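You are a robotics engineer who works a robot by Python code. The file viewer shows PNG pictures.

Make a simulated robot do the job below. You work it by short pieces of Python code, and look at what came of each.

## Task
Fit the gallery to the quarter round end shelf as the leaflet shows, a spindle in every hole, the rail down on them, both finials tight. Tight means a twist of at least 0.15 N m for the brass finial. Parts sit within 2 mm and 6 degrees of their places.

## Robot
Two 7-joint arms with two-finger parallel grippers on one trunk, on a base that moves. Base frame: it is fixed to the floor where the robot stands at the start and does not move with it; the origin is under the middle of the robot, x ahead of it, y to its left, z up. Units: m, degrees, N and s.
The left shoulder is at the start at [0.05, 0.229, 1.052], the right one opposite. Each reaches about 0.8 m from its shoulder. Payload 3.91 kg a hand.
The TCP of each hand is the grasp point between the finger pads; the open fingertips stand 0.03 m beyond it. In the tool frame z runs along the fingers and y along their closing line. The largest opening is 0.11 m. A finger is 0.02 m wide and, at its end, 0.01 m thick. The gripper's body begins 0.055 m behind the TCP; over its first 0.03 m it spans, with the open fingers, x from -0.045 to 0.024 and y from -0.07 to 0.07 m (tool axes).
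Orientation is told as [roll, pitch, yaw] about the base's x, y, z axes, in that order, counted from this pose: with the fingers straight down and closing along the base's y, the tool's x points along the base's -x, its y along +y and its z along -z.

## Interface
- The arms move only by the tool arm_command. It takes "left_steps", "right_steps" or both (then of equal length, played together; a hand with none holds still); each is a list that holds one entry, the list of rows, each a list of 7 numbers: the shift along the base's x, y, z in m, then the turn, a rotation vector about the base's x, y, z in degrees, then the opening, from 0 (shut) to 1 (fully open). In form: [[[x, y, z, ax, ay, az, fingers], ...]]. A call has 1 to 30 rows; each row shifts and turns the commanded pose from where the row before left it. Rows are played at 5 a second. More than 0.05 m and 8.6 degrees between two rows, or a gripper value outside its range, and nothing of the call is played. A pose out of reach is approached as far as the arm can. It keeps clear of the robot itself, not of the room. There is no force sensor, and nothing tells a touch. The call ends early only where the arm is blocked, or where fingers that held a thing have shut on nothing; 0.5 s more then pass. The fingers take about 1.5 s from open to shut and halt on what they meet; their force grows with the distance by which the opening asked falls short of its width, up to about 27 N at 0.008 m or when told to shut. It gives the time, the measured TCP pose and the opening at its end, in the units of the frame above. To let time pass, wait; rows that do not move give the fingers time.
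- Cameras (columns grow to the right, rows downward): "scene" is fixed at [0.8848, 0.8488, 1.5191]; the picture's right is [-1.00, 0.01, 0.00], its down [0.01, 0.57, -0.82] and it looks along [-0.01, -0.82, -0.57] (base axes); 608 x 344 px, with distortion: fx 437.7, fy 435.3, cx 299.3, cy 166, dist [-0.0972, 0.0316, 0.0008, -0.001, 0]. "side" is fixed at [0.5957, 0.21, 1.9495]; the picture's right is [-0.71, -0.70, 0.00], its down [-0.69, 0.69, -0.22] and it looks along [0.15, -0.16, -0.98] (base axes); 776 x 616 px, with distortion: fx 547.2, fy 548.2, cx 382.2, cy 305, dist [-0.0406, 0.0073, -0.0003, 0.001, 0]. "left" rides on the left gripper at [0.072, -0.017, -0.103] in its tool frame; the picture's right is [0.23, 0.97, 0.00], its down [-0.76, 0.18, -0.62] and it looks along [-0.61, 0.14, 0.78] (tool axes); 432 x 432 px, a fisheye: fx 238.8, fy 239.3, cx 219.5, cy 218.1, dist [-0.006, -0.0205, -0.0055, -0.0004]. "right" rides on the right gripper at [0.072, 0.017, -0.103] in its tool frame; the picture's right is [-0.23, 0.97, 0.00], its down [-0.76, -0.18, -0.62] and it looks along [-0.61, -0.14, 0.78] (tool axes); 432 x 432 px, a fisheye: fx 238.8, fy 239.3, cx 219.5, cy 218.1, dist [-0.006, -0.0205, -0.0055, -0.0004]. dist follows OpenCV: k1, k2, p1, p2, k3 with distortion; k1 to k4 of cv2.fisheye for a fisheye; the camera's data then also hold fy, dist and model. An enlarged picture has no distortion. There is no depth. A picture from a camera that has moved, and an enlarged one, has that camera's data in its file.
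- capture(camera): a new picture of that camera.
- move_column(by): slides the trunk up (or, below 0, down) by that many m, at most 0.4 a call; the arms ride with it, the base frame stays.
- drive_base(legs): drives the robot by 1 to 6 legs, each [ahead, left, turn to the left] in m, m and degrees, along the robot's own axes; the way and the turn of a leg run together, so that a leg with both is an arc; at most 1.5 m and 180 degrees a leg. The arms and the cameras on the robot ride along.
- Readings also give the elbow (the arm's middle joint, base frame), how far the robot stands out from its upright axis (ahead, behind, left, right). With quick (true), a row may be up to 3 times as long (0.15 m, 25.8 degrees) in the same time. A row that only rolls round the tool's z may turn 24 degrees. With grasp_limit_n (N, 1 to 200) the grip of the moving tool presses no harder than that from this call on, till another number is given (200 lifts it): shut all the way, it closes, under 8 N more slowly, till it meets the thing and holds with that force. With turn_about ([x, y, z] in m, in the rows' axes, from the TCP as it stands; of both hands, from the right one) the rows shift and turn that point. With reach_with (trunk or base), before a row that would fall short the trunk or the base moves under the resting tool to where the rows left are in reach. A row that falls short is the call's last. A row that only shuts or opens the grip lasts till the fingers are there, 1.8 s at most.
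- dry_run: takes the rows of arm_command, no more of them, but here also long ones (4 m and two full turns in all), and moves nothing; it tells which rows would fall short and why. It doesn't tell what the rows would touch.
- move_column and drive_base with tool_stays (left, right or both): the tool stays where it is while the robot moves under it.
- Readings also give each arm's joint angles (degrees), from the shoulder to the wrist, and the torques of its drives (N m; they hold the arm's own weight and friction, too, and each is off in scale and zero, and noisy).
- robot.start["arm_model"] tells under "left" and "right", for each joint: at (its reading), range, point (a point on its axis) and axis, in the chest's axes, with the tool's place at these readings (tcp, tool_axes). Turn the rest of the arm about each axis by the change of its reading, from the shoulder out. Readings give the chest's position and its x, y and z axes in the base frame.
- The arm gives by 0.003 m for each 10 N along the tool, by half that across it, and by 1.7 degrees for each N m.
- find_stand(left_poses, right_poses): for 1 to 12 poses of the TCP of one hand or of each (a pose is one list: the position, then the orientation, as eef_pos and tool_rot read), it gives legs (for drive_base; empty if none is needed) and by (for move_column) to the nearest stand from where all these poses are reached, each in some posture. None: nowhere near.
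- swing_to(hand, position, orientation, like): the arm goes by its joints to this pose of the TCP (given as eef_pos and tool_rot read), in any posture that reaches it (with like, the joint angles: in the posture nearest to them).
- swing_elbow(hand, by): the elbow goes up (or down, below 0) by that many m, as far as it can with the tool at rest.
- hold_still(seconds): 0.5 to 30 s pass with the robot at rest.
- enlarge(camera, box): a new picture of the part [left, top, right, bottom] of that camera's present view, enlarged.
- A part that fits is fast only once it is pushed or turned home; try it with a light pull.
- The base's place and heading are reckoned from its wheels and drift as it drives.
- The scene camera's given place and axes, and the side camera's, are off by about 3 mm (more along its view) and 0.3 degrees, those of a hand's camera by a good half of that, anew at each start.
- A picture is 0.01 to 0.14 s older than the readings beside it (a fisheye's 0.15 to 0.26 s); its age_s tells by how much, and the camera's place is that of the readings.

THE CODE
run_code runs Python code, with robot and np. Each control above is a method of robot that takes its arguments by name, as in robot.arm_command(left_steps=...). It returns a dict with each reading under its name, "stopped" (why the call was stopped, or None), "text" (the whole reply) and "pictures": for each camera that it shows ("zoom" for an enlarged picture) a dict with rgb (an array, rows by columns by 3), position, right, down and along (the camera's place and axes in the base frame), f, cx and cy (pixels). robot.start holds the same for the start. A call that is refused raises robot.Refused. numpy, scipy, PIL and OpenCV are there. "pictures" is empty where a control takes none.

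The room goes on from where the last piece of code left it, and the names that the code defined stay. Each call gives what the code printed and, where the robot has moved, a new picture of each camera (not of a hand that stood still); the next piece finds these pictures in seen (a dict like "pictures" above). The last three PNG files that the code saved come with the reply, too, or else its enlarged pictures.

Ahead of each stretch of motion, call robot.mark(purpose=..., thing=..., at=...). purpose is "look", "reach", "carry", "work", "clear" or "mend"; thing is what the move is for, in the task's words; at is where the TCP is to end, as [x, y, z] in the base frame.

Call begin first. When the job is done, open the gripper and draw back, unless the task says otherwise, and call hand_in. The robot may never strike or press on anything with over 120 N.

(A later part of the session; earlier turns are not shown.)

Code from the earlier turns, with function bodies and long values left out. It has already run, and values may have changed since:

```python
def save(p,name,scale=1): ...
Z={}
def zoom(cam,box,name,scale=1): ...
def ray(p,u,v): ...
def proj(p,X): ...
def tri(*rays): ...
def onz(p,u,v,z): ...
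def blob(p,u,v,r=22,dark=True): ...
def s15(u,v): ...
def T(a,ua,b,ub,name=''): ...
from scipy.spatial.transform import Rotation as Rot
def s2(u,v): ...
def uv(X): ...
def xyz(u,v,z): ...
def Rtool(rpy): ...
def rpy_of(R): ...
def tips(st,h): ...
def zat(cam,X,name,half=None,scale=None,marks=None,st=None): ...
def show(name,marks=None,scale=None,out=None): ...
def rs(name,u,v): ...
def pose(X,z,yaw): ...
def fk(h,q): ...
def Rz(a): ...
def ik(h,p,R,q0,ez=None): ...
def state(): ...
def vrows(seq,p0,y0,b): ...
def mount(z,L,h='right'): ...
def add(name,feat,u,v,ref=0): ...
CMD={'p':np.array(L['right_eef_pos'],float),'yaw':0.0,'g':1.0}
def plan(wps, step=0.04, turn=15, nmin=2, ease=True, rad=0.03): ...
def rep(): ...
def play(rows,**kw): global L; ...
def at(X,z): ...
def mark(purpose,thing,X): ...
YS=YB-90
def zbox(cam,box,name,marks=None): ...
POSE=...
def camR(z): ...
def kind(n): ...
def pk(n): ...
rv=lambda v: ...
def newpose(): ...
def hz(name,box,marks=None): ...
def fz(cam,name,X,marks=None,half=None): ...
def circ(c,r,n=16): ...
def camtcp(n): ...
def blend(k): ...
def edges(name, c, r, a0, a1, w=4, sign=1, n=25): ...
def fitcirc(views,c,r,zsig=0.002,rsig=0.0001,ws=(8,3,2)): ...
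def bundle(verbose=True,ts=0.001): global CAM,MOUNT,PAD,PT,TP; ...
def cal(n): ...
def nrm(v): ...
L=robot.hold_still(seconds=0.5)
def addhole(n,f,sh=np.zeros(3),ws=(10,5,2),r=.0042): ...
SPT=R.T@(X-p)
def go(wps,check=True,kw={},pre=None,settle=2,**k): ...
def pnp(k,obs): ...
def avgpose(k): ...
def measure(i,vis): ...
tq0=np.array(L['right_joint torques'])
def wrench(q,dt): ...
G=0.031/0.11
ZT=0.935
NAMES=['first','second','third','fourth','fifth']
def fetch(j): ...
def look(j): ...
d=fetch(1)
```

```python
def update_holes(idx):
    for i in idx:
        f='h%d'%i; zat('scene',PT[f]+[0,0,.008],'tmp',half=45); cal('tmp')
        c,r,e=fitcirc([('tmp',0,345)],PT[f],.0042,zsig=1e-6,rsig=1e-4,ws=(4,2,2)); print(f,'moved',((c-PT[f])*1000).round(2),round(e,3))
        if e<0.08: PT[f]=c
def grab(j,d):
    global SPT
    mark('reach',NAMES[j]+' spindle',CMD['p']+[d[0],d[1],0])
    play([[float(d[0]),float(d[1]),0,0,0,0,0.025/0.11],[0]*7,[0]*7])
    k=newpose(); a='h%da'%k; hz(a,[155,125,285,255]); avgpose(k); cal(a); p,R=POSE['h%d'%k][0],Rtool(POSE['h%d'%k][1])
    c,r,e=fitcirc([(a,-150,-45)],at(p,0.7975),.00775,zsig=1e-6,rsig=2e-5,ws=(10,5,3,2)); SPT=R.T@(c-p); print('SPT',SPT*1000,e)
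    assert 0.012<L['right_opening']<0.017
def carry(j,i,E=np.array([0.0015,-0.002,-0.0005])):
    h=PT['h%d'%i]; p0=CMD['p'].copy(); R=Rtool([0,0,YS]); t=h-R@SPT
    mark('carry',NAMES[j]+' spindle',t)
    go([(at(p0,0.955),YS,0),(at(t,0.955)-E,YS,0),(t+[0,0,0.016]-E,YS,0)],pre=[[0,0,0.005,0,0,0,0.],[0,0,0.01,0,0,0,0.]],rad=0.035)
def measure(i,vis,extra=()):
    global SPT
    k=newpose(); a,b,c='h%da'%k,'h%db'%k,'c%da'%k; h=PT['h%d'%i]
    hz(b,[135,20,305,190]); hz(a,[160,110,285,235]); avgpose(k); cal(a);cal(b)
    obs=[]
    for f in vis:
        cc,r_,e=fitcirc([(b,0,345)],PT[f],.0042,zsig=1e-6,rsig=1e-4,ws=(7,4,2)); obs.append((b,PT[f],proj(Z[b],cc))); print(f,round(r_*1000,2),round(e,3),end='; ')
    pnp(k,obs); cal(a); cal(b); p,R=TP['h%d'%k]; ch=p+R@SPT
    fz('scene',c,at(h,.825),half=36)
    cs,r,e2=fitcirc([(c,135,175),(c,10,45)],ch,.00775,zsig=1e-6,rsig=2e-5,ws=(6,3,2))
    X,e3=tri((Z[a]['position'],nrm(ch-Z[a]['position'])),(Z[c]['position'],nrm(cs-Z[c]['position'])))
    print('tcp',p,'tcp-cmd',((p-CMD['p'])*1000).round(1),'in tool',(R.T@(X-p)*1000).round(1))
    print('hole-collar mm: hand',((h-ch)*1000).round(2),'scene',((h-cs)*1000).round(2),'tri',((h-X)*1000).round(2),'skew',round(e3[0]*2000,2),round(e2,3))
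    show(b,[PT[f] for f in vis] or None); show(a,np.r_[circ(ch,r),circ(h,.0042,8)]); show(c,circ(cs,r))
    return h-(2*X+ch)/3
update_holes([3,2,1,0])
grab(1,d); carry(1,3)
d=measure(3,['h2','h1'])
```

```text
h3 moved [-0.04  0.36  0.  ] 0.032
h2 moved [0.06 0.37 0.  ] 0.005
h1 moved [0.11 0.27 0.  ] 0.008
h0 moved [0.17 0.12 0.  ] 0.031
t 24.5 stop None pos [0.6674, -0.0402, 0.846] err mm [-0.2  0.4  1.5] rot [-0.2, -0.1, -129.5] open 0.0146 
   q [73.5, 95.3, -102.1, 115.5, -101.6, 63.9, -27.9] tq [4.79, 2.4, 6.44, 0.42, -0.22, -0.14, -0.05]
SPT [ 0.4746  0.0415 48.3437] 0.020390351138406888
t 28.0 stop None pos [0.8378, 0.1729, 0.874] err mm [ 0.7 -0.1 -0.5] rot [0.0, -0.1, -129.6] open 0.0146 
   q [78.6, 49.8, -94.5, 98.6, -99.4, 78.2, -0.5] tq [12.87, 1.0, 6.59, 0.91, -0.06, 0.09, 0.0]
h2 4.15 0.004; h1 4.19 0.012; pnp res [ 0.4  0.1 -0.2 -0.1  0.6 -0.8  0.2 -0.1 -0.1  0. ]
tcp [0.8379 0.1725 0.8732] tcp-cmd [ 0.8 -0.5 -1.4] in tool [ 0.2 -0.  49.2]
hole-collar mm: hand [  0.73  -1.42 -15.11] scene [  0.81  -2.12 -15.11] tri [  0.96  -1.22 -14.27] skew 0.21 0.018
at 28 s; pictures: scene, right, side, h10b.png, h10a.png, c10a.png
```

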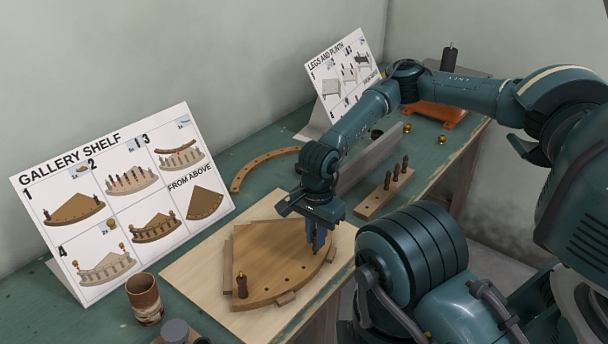

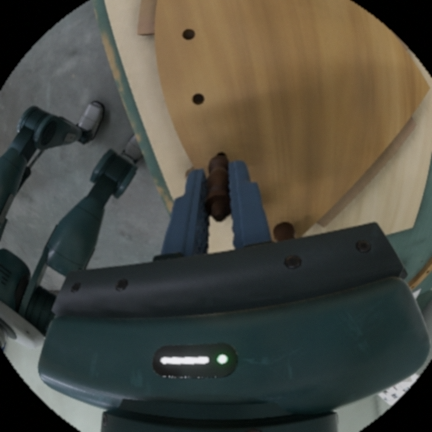

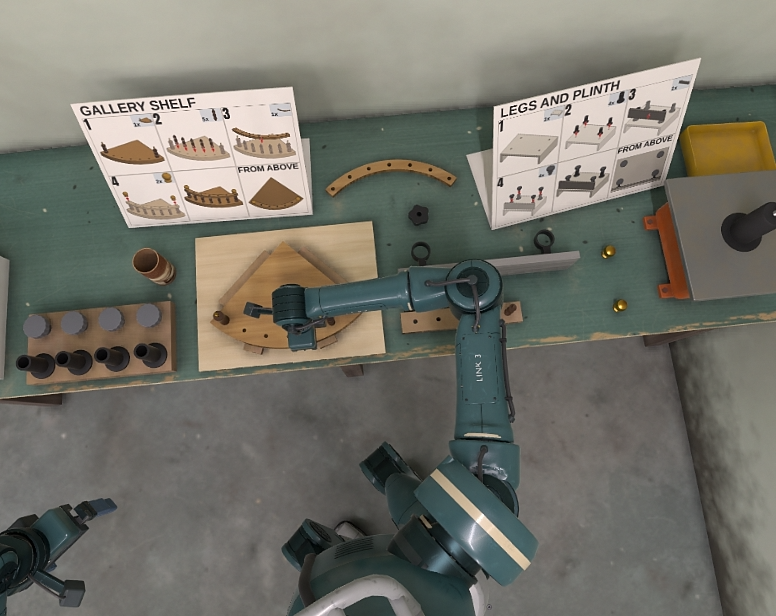

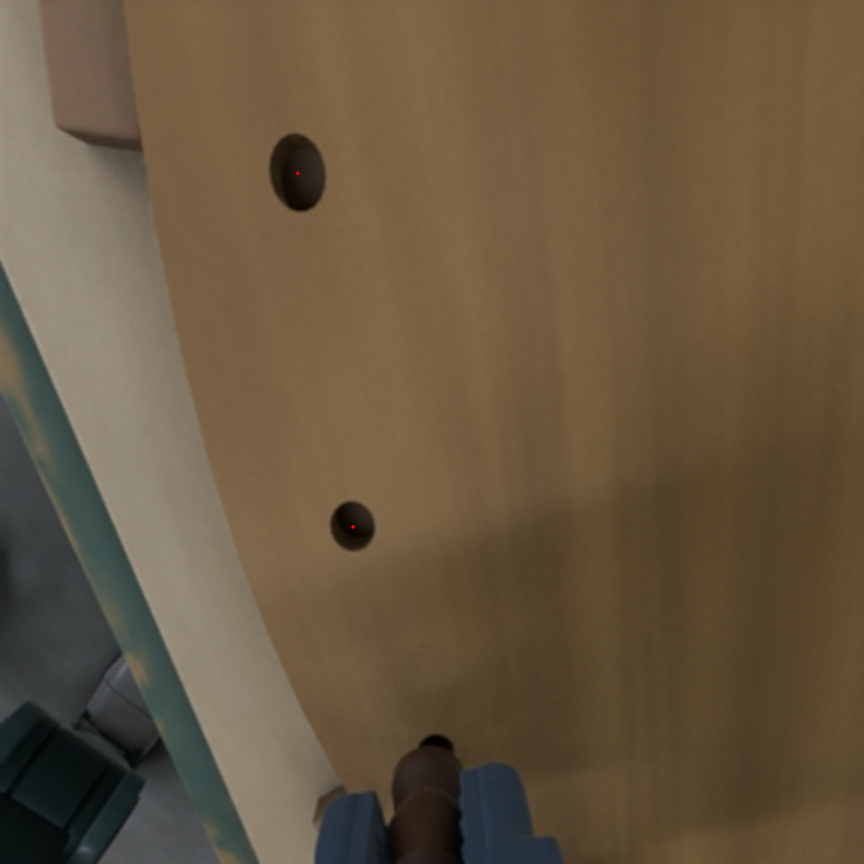

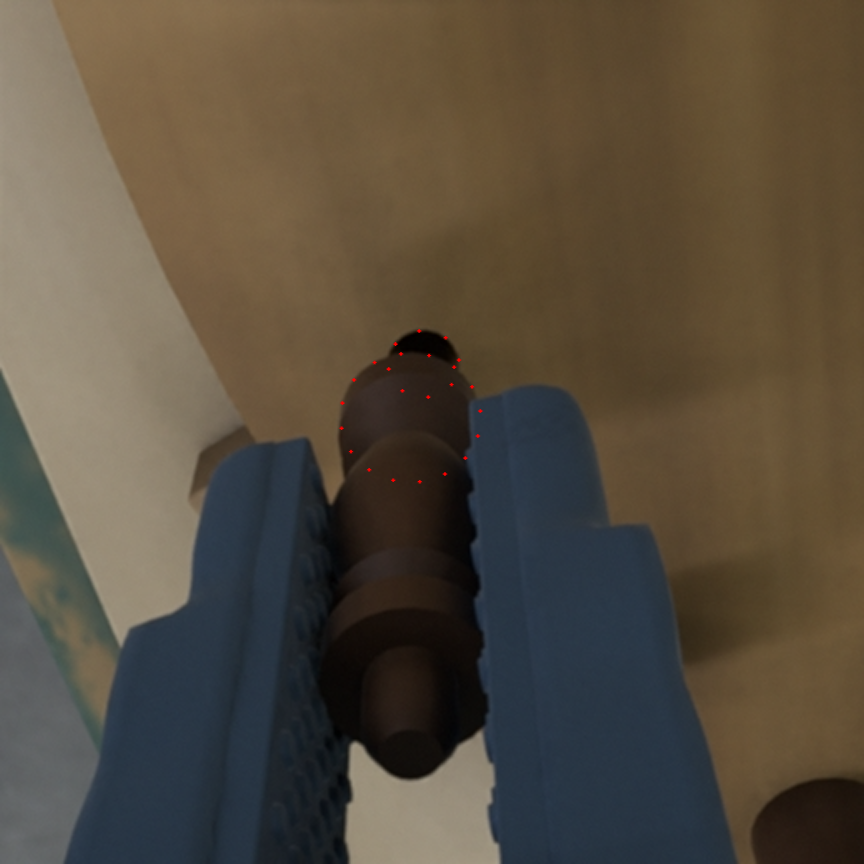

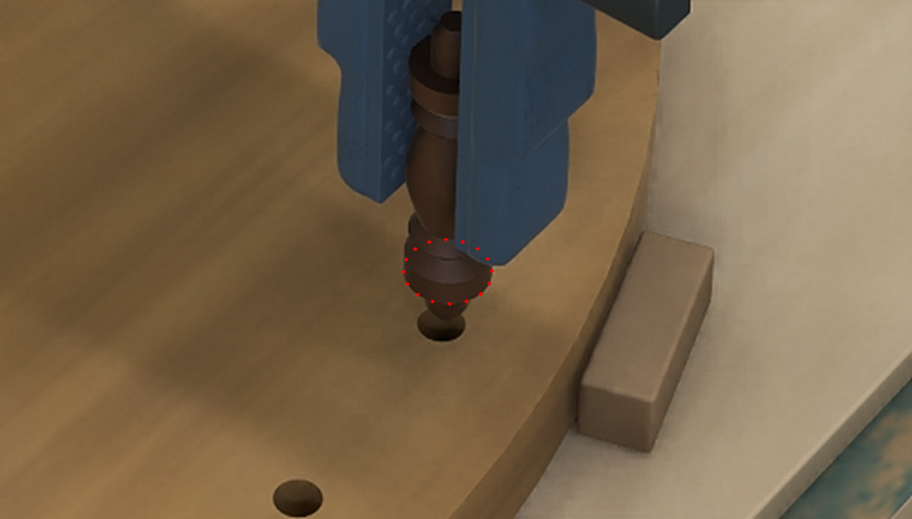

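```python
def insert(j,i,d):
    mark('work',NAMES[j]+' spindle',CMD['p']+d)
    tq0=np.array(L['right_joint torques']); rest=float(d[2])+0.005
    play([[float(d[0]),float(d[1]),-0.002,0,0,0,0],[0,0,-0.003,0,0,0,0],[0,0,rest/2,0,0,0,0],[0,0,rest/2,0,0,0,0],[0,0,-0.003,0,0,0,0],[0,0,-0.0015,0,0,0,0],[0]*7,[0,0,0.003,0,0,0,0],[0,0,0.003,0,0,0,0],[0]*7])
    print('wrench',wrench(L['right_joint angles'],np.array(L['right_joint torques'])-tq0).round(2))
insert(1,3,d); d=measure(3,['h2','h1'])
```

```text
t 30.3 stop None pos [0.8399, 0.1717, 0.862] err mm [ 2.  -0.   0.5] rot [-0.1, -0.2, -129.5] open 0.0146 
   q [77.3, 49.4, -94.8, 97.2, -100.0, 77.1, -1.2] tq [14.23, 0.93, 7.43, -0.29, -0.4, -0.11, 0.02]
wrench [ 5.76  0.05  0.44 -0.09  0.69 -0.02]
h2 4.2 0.027; h1 4.24 0.003; pnp res [ 0.  -0.8 -0.1  0.5 -0.1  0.6 -1.5 -0.1  0.1  0.1]
tcp [0.8392 0.1709 0.8606] tcp-cmd [ 1.3 -0.8 -0.9] in tool [ 0.5  0.  48.1]
hole-collar mm: hand [-0.43  0.11 -2.53] scene [-0.36  0.35 -2.53] tri [-0.44  0.09 -2.74] skew 0.15 0.004
at 30 s; pictures: scene, right, side, h11b.png, h11a.png, c11a.png
```

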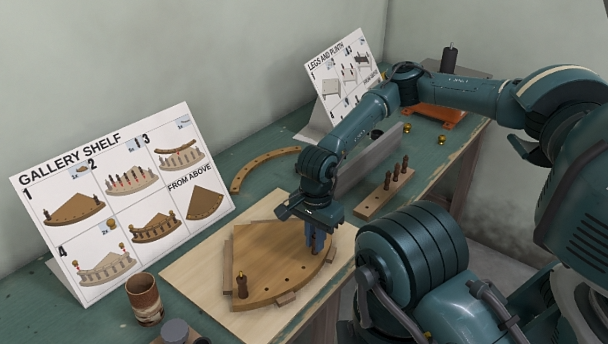

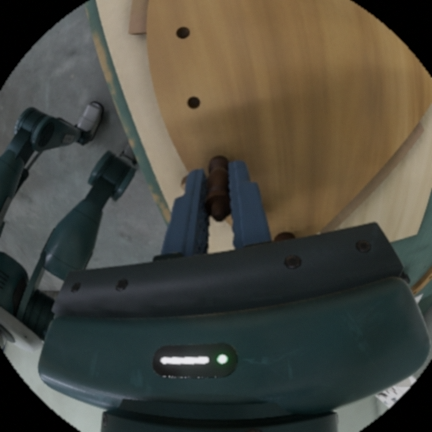

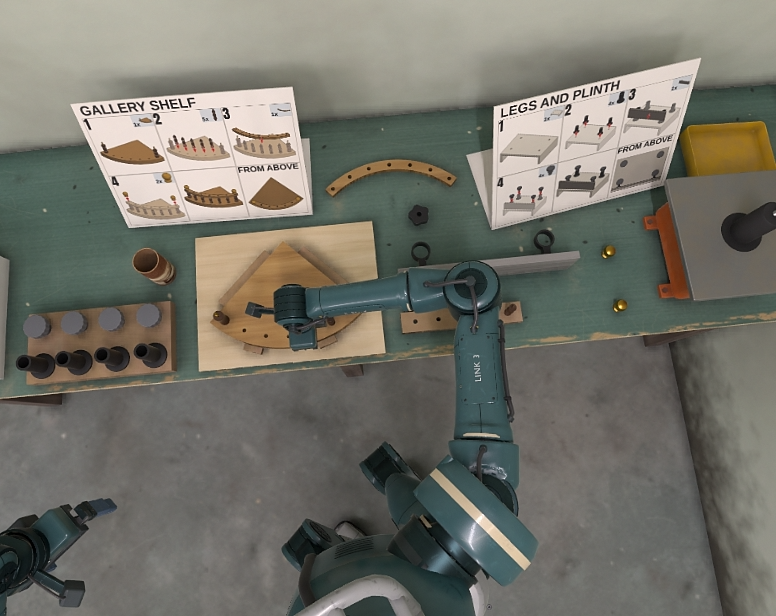

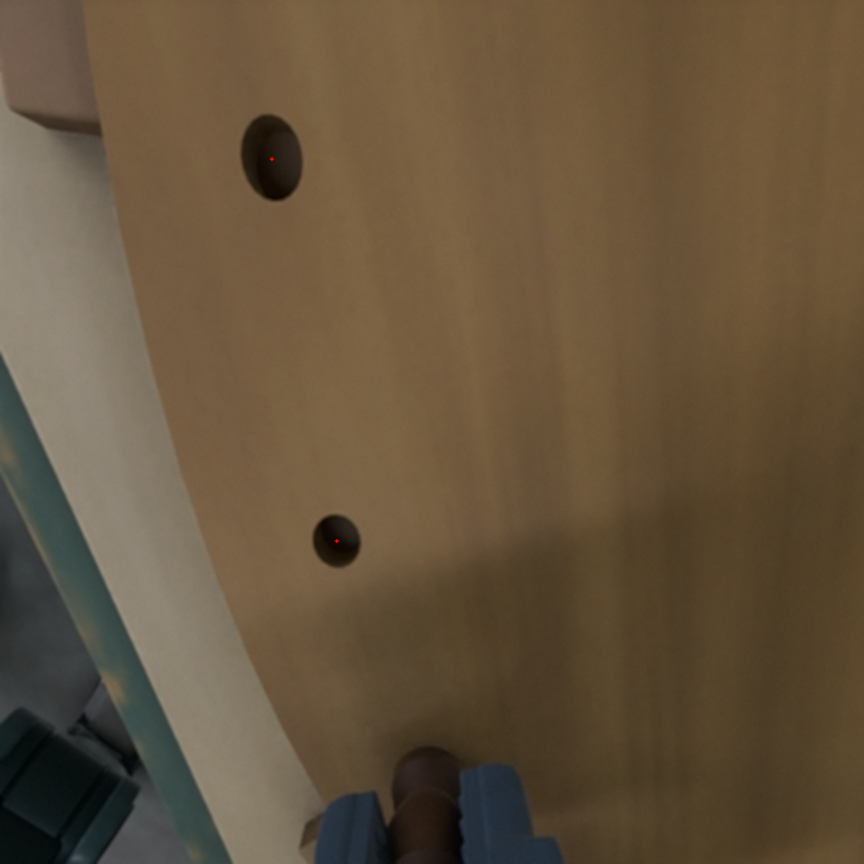

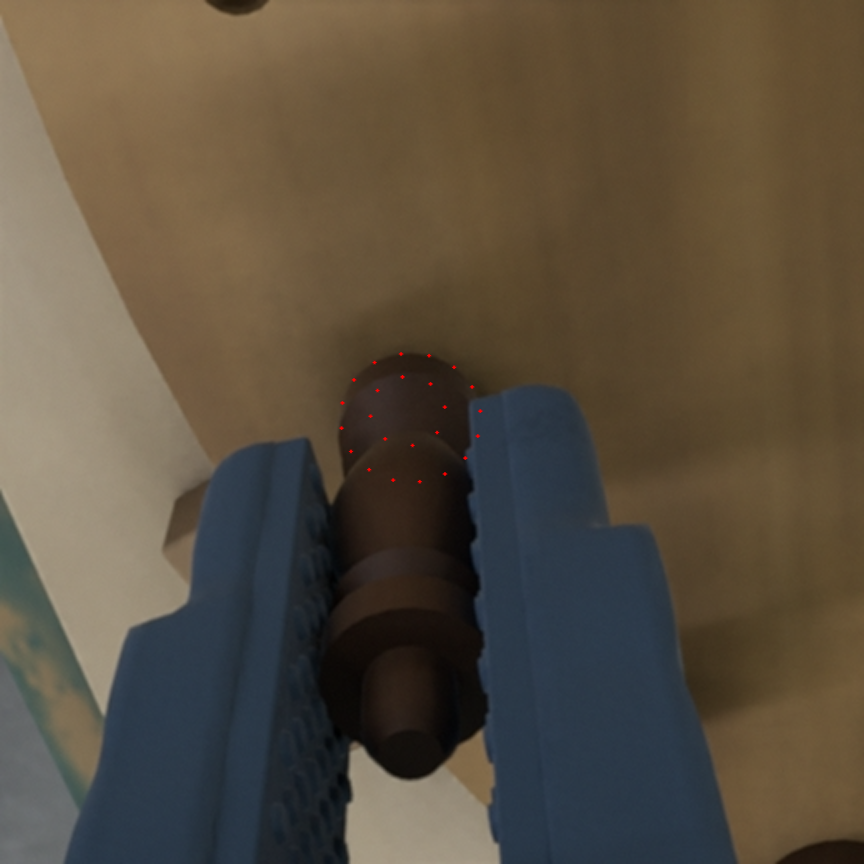

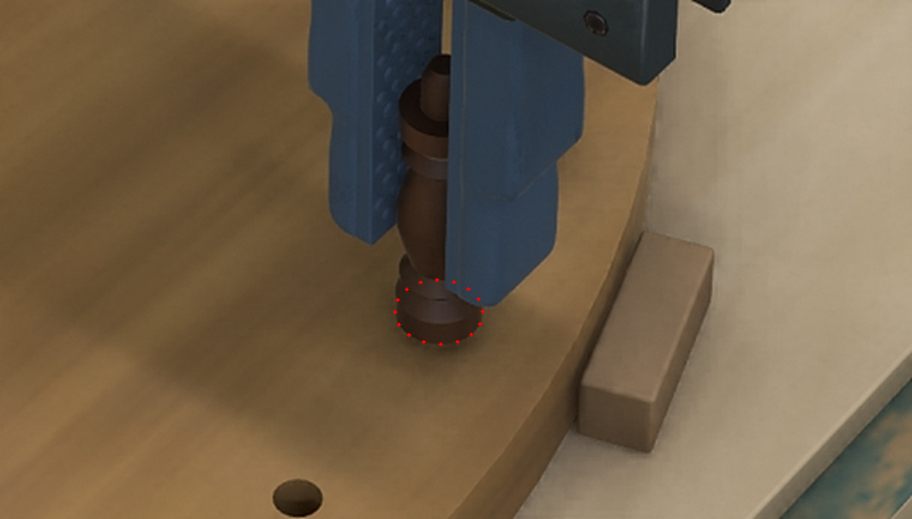

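```python
tq0=np.array([12.87, 1.0, 6.59, 0.91, -0.06, 0.09, 0.0])
play([[-0.0005,0,-0.003,0,0,0,0],[0,0,-0.003,0,0,0,0],[0,0,-0.003,0,0,0,0],[0]*7,[0]*7])
print('wrench',wrench(L['right_joint angles'],np.array(L['right_joint torques'])-tq0).round(2))
d=measure(3,['h2','h1'])
play([[0,0,0.004,0,0,0,0],[0,0,0.0035,0,0,0,0],[0]*7,[0]*7])
print('wrench',wrench(L['right_joint angles'],np.array(L['right_joint torques'])-tq0).round(2))
d=measure(3,['h2','h1'])
```

```text
t 31.3 stop None pos [0.8388, 0.172, 0.8592] err mm [1.4 0.3 6.7] rot [0.3, 0.1, -129.5] open 0.0146 
   q [76.8, 49.5, -94.8, 97.6, -101.0, 76.4, -0.8] tq [8.09, 0.75, 3.56, 0.37, 0.24, 0.04, -0.02]
wrench [  0.87   0.33 -10.79   0.18   0.36   0.02]
h2 4.19 0.003; h1 4.23 0.007; pnp res [ 0.2 -0.4 -0.   0.3  0.1 -1.1 -1.  -0.2  0.1 -0. ]
tcp [0.8385 0.171  0.8583] tcp-cmd [ 1.  -0.7  5.8] in tool [ 0.3  0.  48.9]
hole-collar mm: hand [-0.21  0.13 -0.21] scene [-0.15 -0.29 -0.21] tri [-0.07  0.25  0.3 ] skew 0.11 0.001
t 32.3 stop None pos [0.8388, 0.1713, 0.8606] err mm [ 1.4 -0.4  0.6] rot [0.0, 0.0, -129.6] open 0.0146 
   q [77.1, 49.4, -94.7, 97.6, -100.5, 76.9, -0.8] tq [12.09, 1.38, 6.58, 0.71, 0.11, -0.2, -0.08]
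wrench [ 0.19 -1.23 -1.47  0.58 -0.    0.08]
h2 4.18 0.009; h1 4.22 0.002; pnp res [ 0.1 -0.4 -0.2  0.2 -0.3  0.3 -0.6 -0.   0.1  0.2]
tcp [0.8385 0.1715 0.8599] tcp-cmd [ 1.1 -0.3 -0.1] in tool [ 0.3  0.  48.7]
hole-collar mm: hand [ 0.08 -0.35 -1.88] scene [ 0.12 -0.65 -1.88] tri [ 0.18 -0.27 -1.52] skew 0.09 0.007
at 32 s; pictures: scene, side, h13b.png, h13a.png, c13a.png
```

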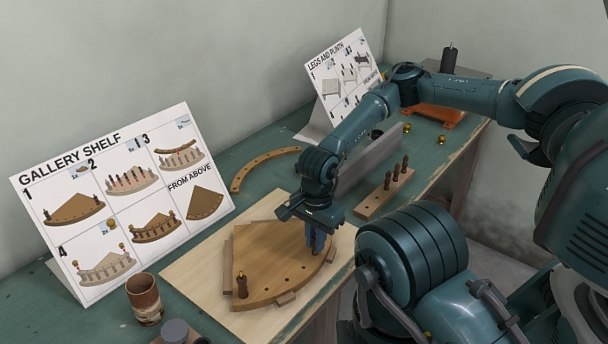

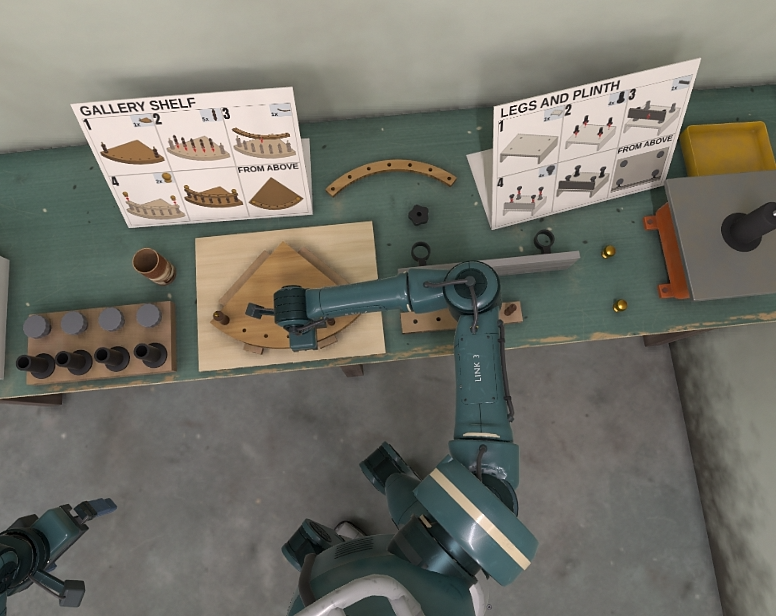

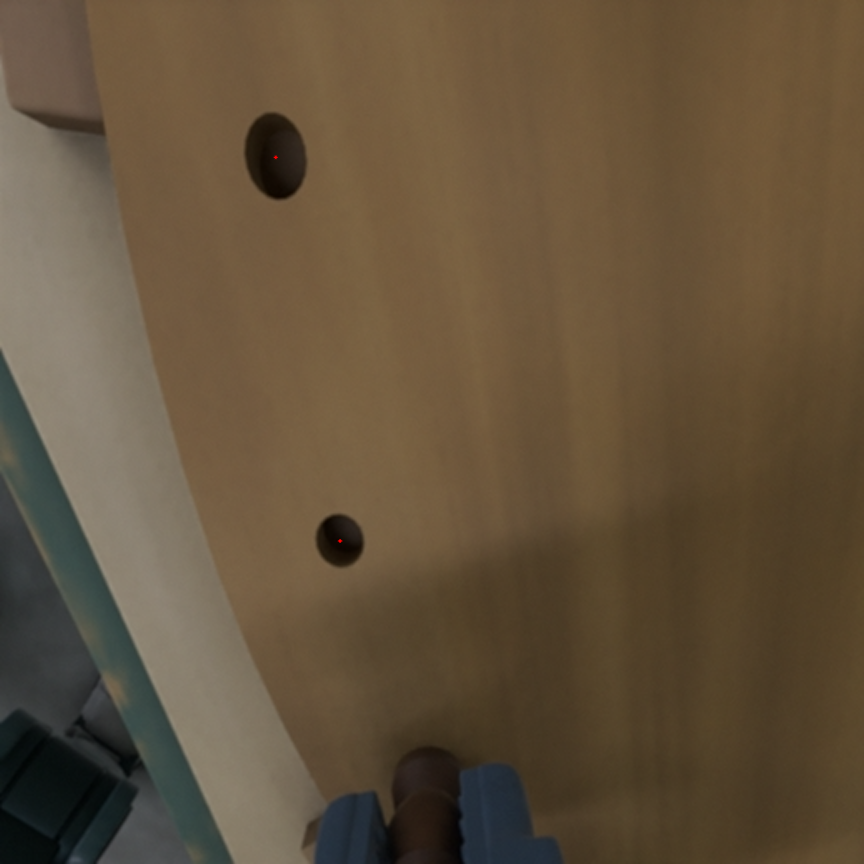

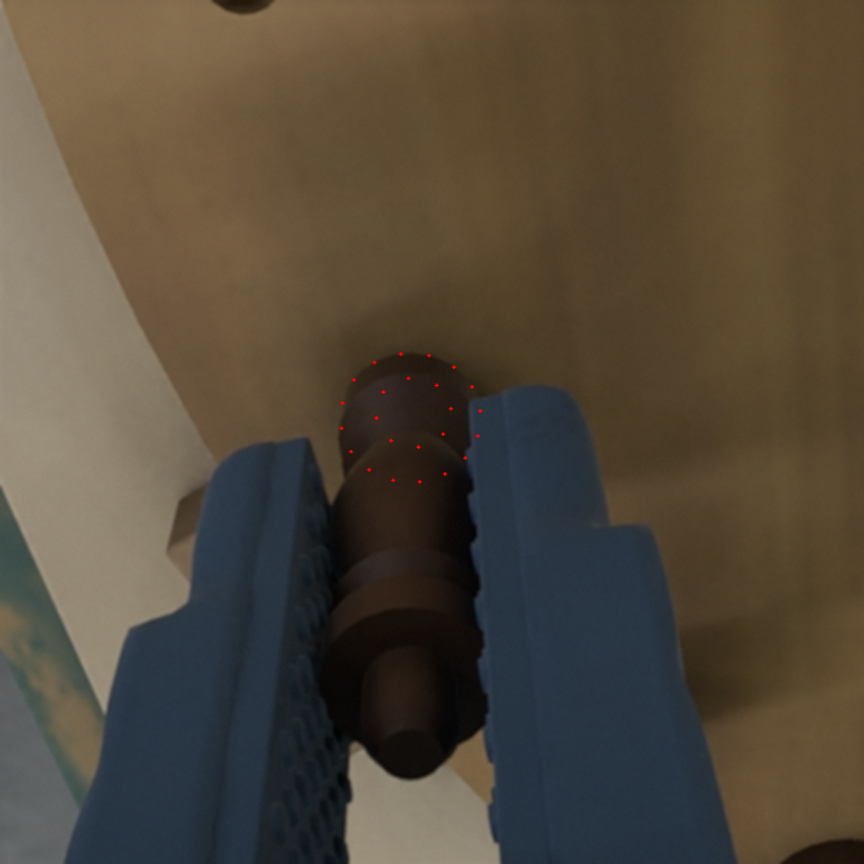

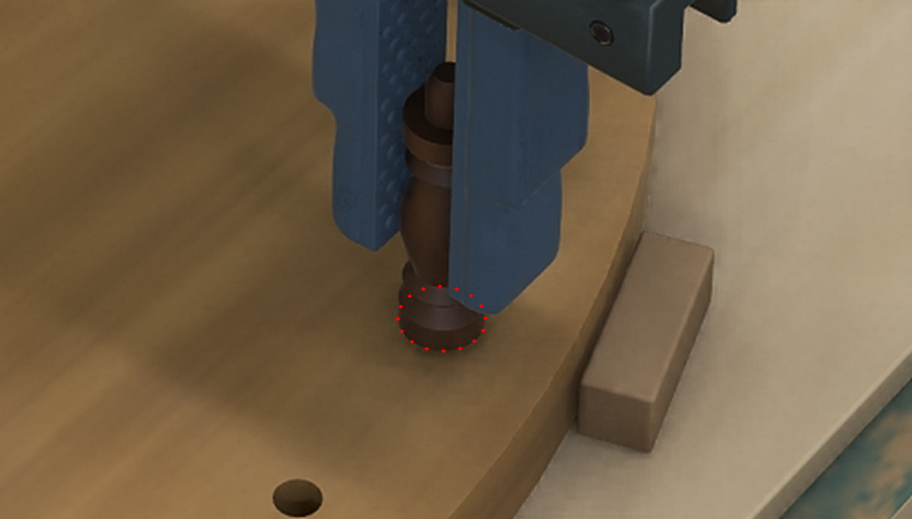

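```python
play([[0,0,-0.003,0,0,0,0]])
d=fetch(2)
fz('scene','chk',at(PT['h3'],.83),half=45,marks=[at(PT[f],z) for f in('h3','h4') for z in(.8097,.8597,.8697)]+[PT['h2'],PT['cB']])
update_holes([2,1,0])
```

```text
t 32.8 stop None pos [0.8397, 0.1717, 0.8603] err mm [ 2.3 -0.   3.3] rot [0.0, 0.1, -129.6] open 0.0146 
   q [76.8, 49.4, -94.7, 97.3, -100.6, 76.6, -1.0] tq [11.53, 1.97, 5.37, -0.07, -0.04, -0.03, 0.02]
t 33.3 stop None pos [0.8378, 0.1699, 0.8578] err mm [ 0.4 -1.8  0.8] rot [-0.1, 0.1, -129.6] open 0.0313 
   q [76.7, 49.4, -94.8, 97.3, -100.7, 76.5, -1.0] tq [12.1, 1.57, 6.29, 1.35, -0.03, 0.03, -0.04]
t 36.6 stop None pos [0.6359, -0.0799, 0.8457] err mm [ 1.7 -2.3  1.2] rot [-0.1, 0.0, -129.6] open 0.0313 
   q [77.1, 102.5, -107.2, 113.8, -100.2, 61.8, -37.1] tq [2.92, 3.19, 6.13, 0.81, -0.09, 0.12, -0.02]
spindle in tool [ 0.46 -0.94 47.92] vs map [  0.   -1.3 -50.1] 0.022
h2 moved [ 0.05 -0.04  0.  ] 0.026
h1 moved [ 0.04 -0.04  0.  ] 0.005
h0 moved [ 0.02 -0.13  0.  ] 0.031
at 37 s; pictures: scene, right, side, h14a.png, chk.png, tmp.png
```

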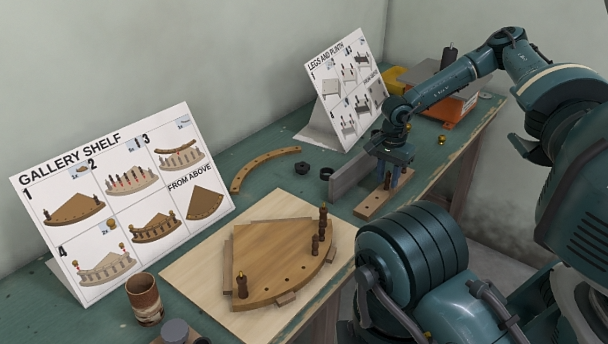

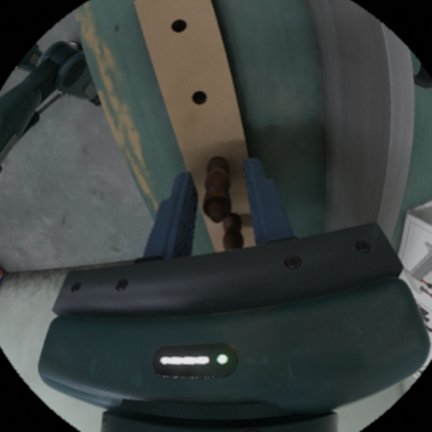

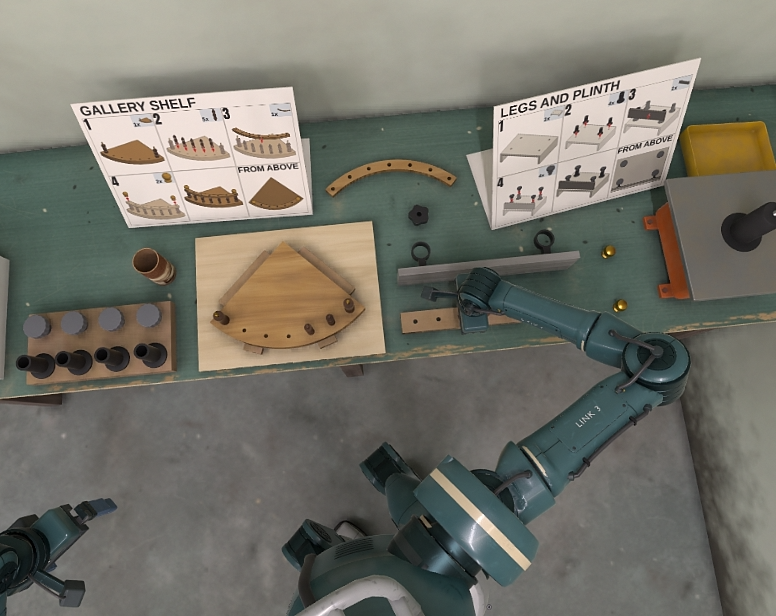

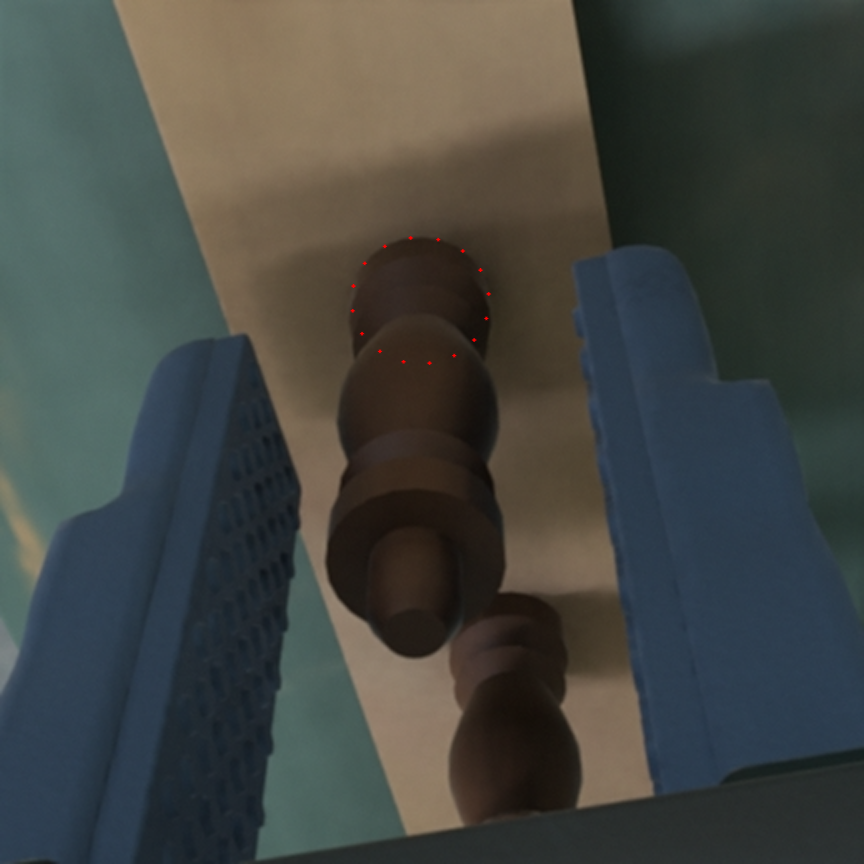

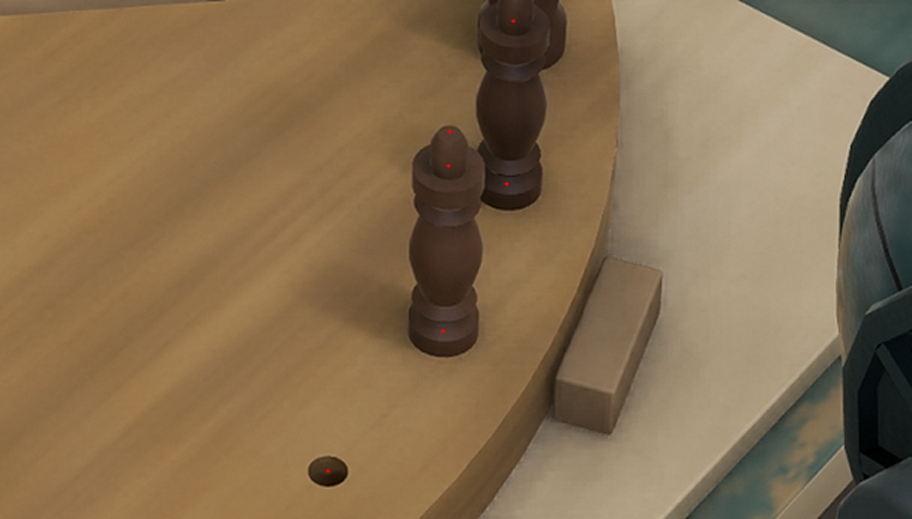

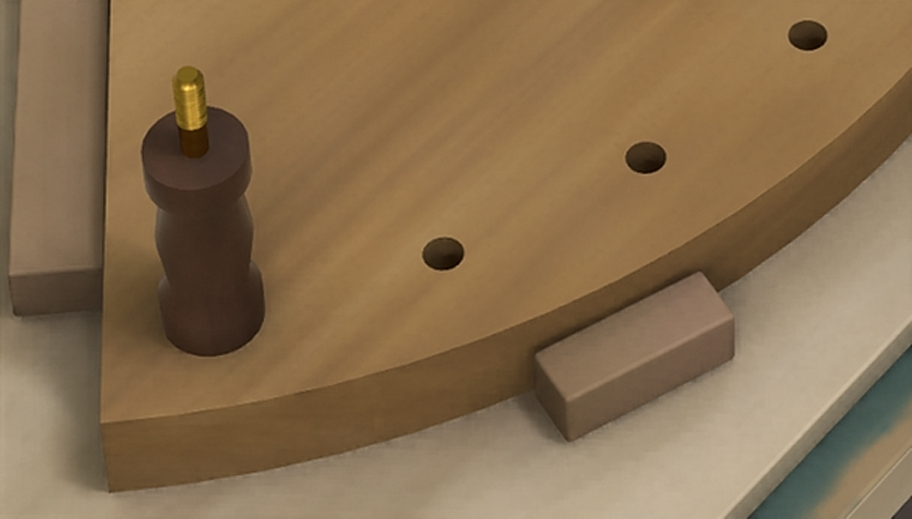

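```python
grab(2,d); carry(2,2,E=np.array([0.001,-0.0007,-0.0005]))
d=measure(2,['h1','h0'])
```

```text
t 37.5 stop None pos [0.6353, -0.0785, 0.8451] err mm [ 1.6 -1.8  0.6] rot [-0.1, 0.0, -129.6] open 0.0145 
   q [77.1, 102.5, -107.2, 114.0, -100.3, 61.9, -36.9] tq [2.57, 2.06, 5.29, 0.72, 0.01, 0.04, -0.02]
SPT [-0.2721  0.0772 48.1873] 0.021904957180988657
t 41.4 stop None pos [0.8667, 0.2155, 0.8735] err mm [ 2.4  3.  -0.9] rot [0.0, 0.0, -129.5] open 0.0145 
   q [78.2, 40.6, -92.9, 90.7, -99.2, 79.7, 0.6] tq [13.52, 0.94, 6.99, 0.97, 0.04, 0.05, 0.01]
h1 4.13 0.029; h0 4.19 0.021; pnp res [-0.  -0.1  0.2  0.1  0.2 -0.9 -0.3 -0.1  0.  -0.2]
tcp [0.8668 0.2151 0.8734] tcp-cmd [ 2.5  2.6 -1. ] in tool [ 0.1  0.2 47.5]
hole-collar mm: hand [ -1.48  -3.23 -15.47] scene [ -1.8   -2.83 -15.47] tri [ -1.79  -3.47 -16.2 ] skew 0.07 0.003
at 41 s; pictures: scene, right, side, h16b.png, h16a.png, c16a.png
```

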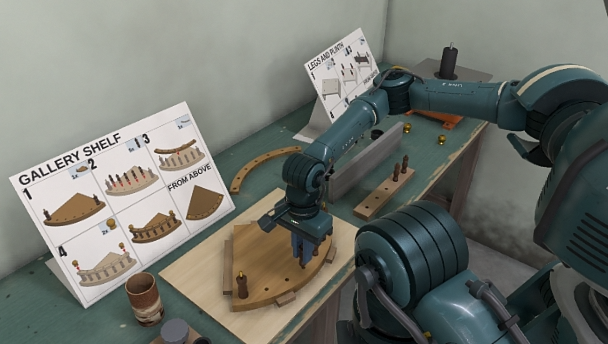

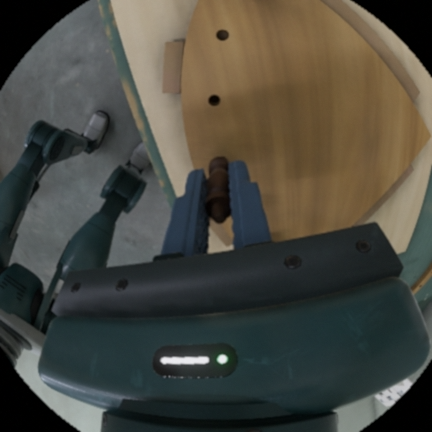

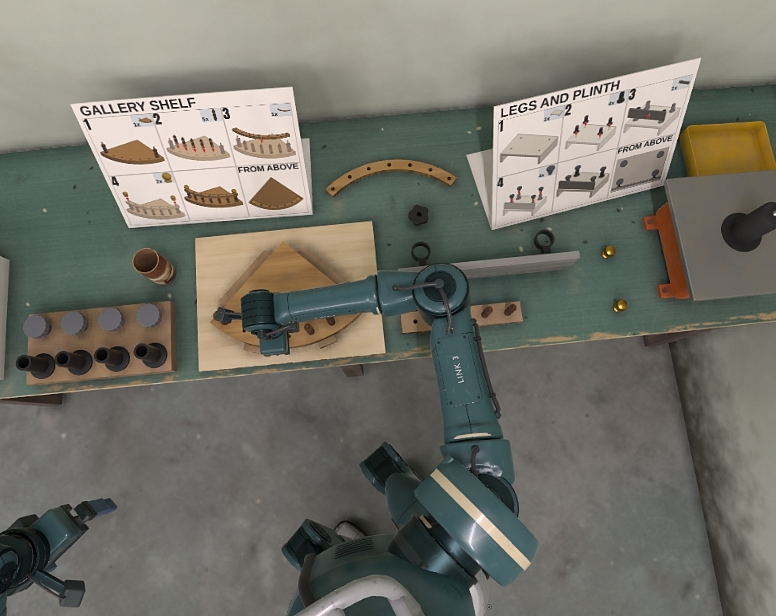

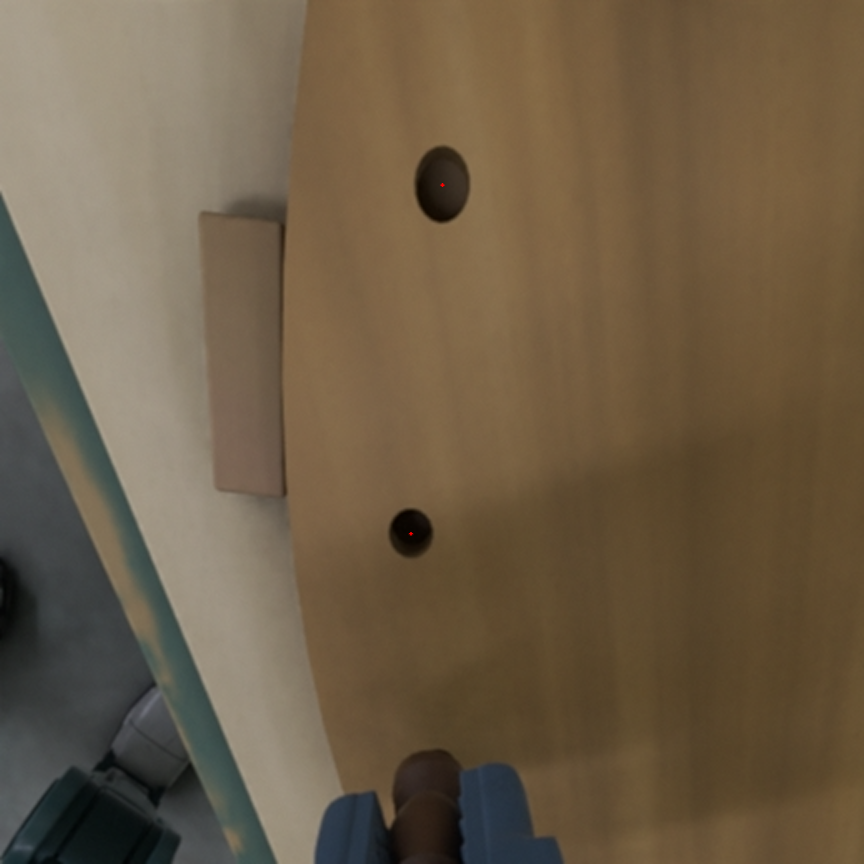

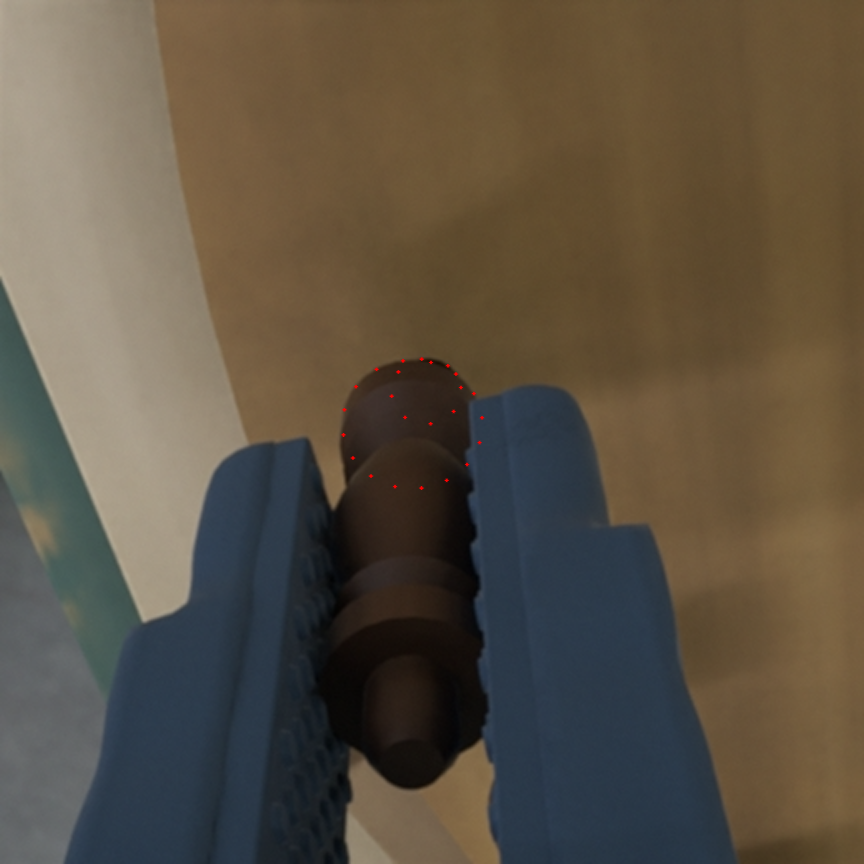

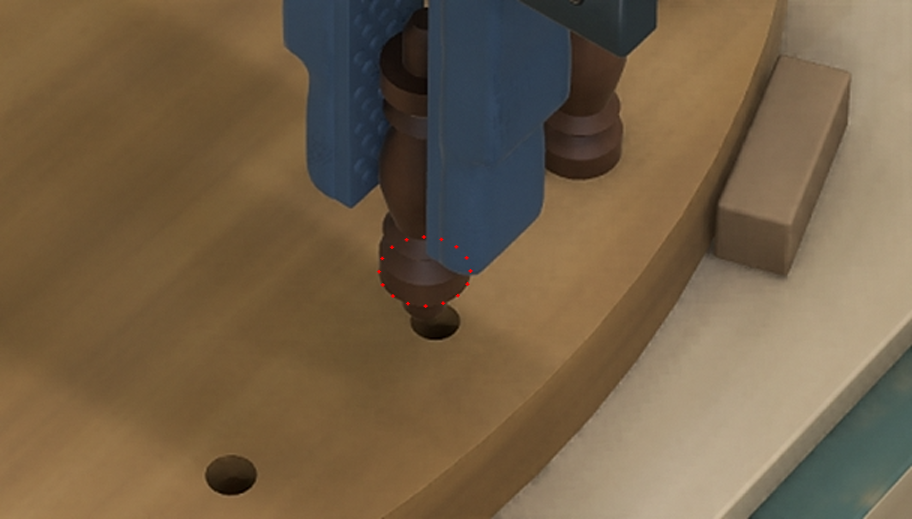

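```python
def insert(j,i,d):
    mark('work',NAMES[j]+' spindle',CMD['p']+d)
    tq0=np.array(L['right_joint torques']); first=min(-0.0005,float(d[2])+0.0125); rest=float(d[2])-first+0.003
    play([[float(d[0]),float(d[1]),first,0,0,0,0],[0,0,-0.003,0,0,0,0],[0,0,rest/2,0,0,0,0],[0,0,rest/2,0,0,0,0],[0,0,-0.0035,0,0,0,0],[0]*7])
    print('wrench',wrench(L['right_joint angles'],np.array(L['right_joint torques'])-tq0).round(2))
def nudge(d): play([[float(d[0])*.85,float(d[1])*.85,float(d[2])+0.013,0,0,0,0],[0]*7])
nudge(d); d=measure(2,['h1','h0'])
if np.hypot(*d[:2])<0.0018:
    insert(2,2,d); d=measure(2,['h1','h0'])
```

```text
t 42.0 stop None pos [0.8652, 0.2109, 0.8733] err mm [2.4 1.3 1.9] rot [-0.1, 0.1, -129.6] open 0.0145 
   q [77.8, 41.2, -93.0, 91.0, -99.4, 79.2, 0.3] tq [12.67, 0.95, 6.46, 1.22, -0.02, -0.04, -0.06]
h1 4.16 0.005; h0 4.2 0.02; pnp res [-0.2 -0.5 -0.1  0.2 -0.3  2.1 -0.7  0.2  0.1  0.2]
tcp [0.8658 0.2123 0.8715] tcp-cmd [2.9 2.7 0. ] in tool [-0.   0.1 47.2]
hole-collar mm: hand [ -0.48  -0.56 -13.57] scene [ -0.52   0.3  -13.57] tri [ -0.68  -0.73 -14.52] skew 0.36 0.024
t 43.4 stop None pos [0.864, 0.2109, 0.8584] err mm [1.8 1.9 4.7] rot [0.1, 0.2, -129.5] open 0.0145 
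   q [76.4, 41.2, -93.4, 90.4, -100.6, 77.6, 0.1] tq [9.59, 2.03, 3.57, 0.31, -0.07, 0.34, -0.02]
wrench [ 0.   -2.04 -7.23  0.05  0.19 -0.04]
h1 4.2 0.027; h0 4.23 0.018; pnp res [-0.5 -0.6  0.5  0.4  0.5 -0.6 -1.3 -0.2  0.1 -0.4]
tcp [0.8646 0.2103 0.8571] tcp-cmd [2.4 1.4 3.4] in tool [-0.1  0.1 47.8]
hole-collar mm: hand [0.51 1.4  0.8 ] scene [0.38 1.6  0.8 ] tri [0.37 1.29 0.46] skew 0.01 0.029
at 43 s; pictures: scene, right, side, h18b.png, h18a.png, c18a.png
```

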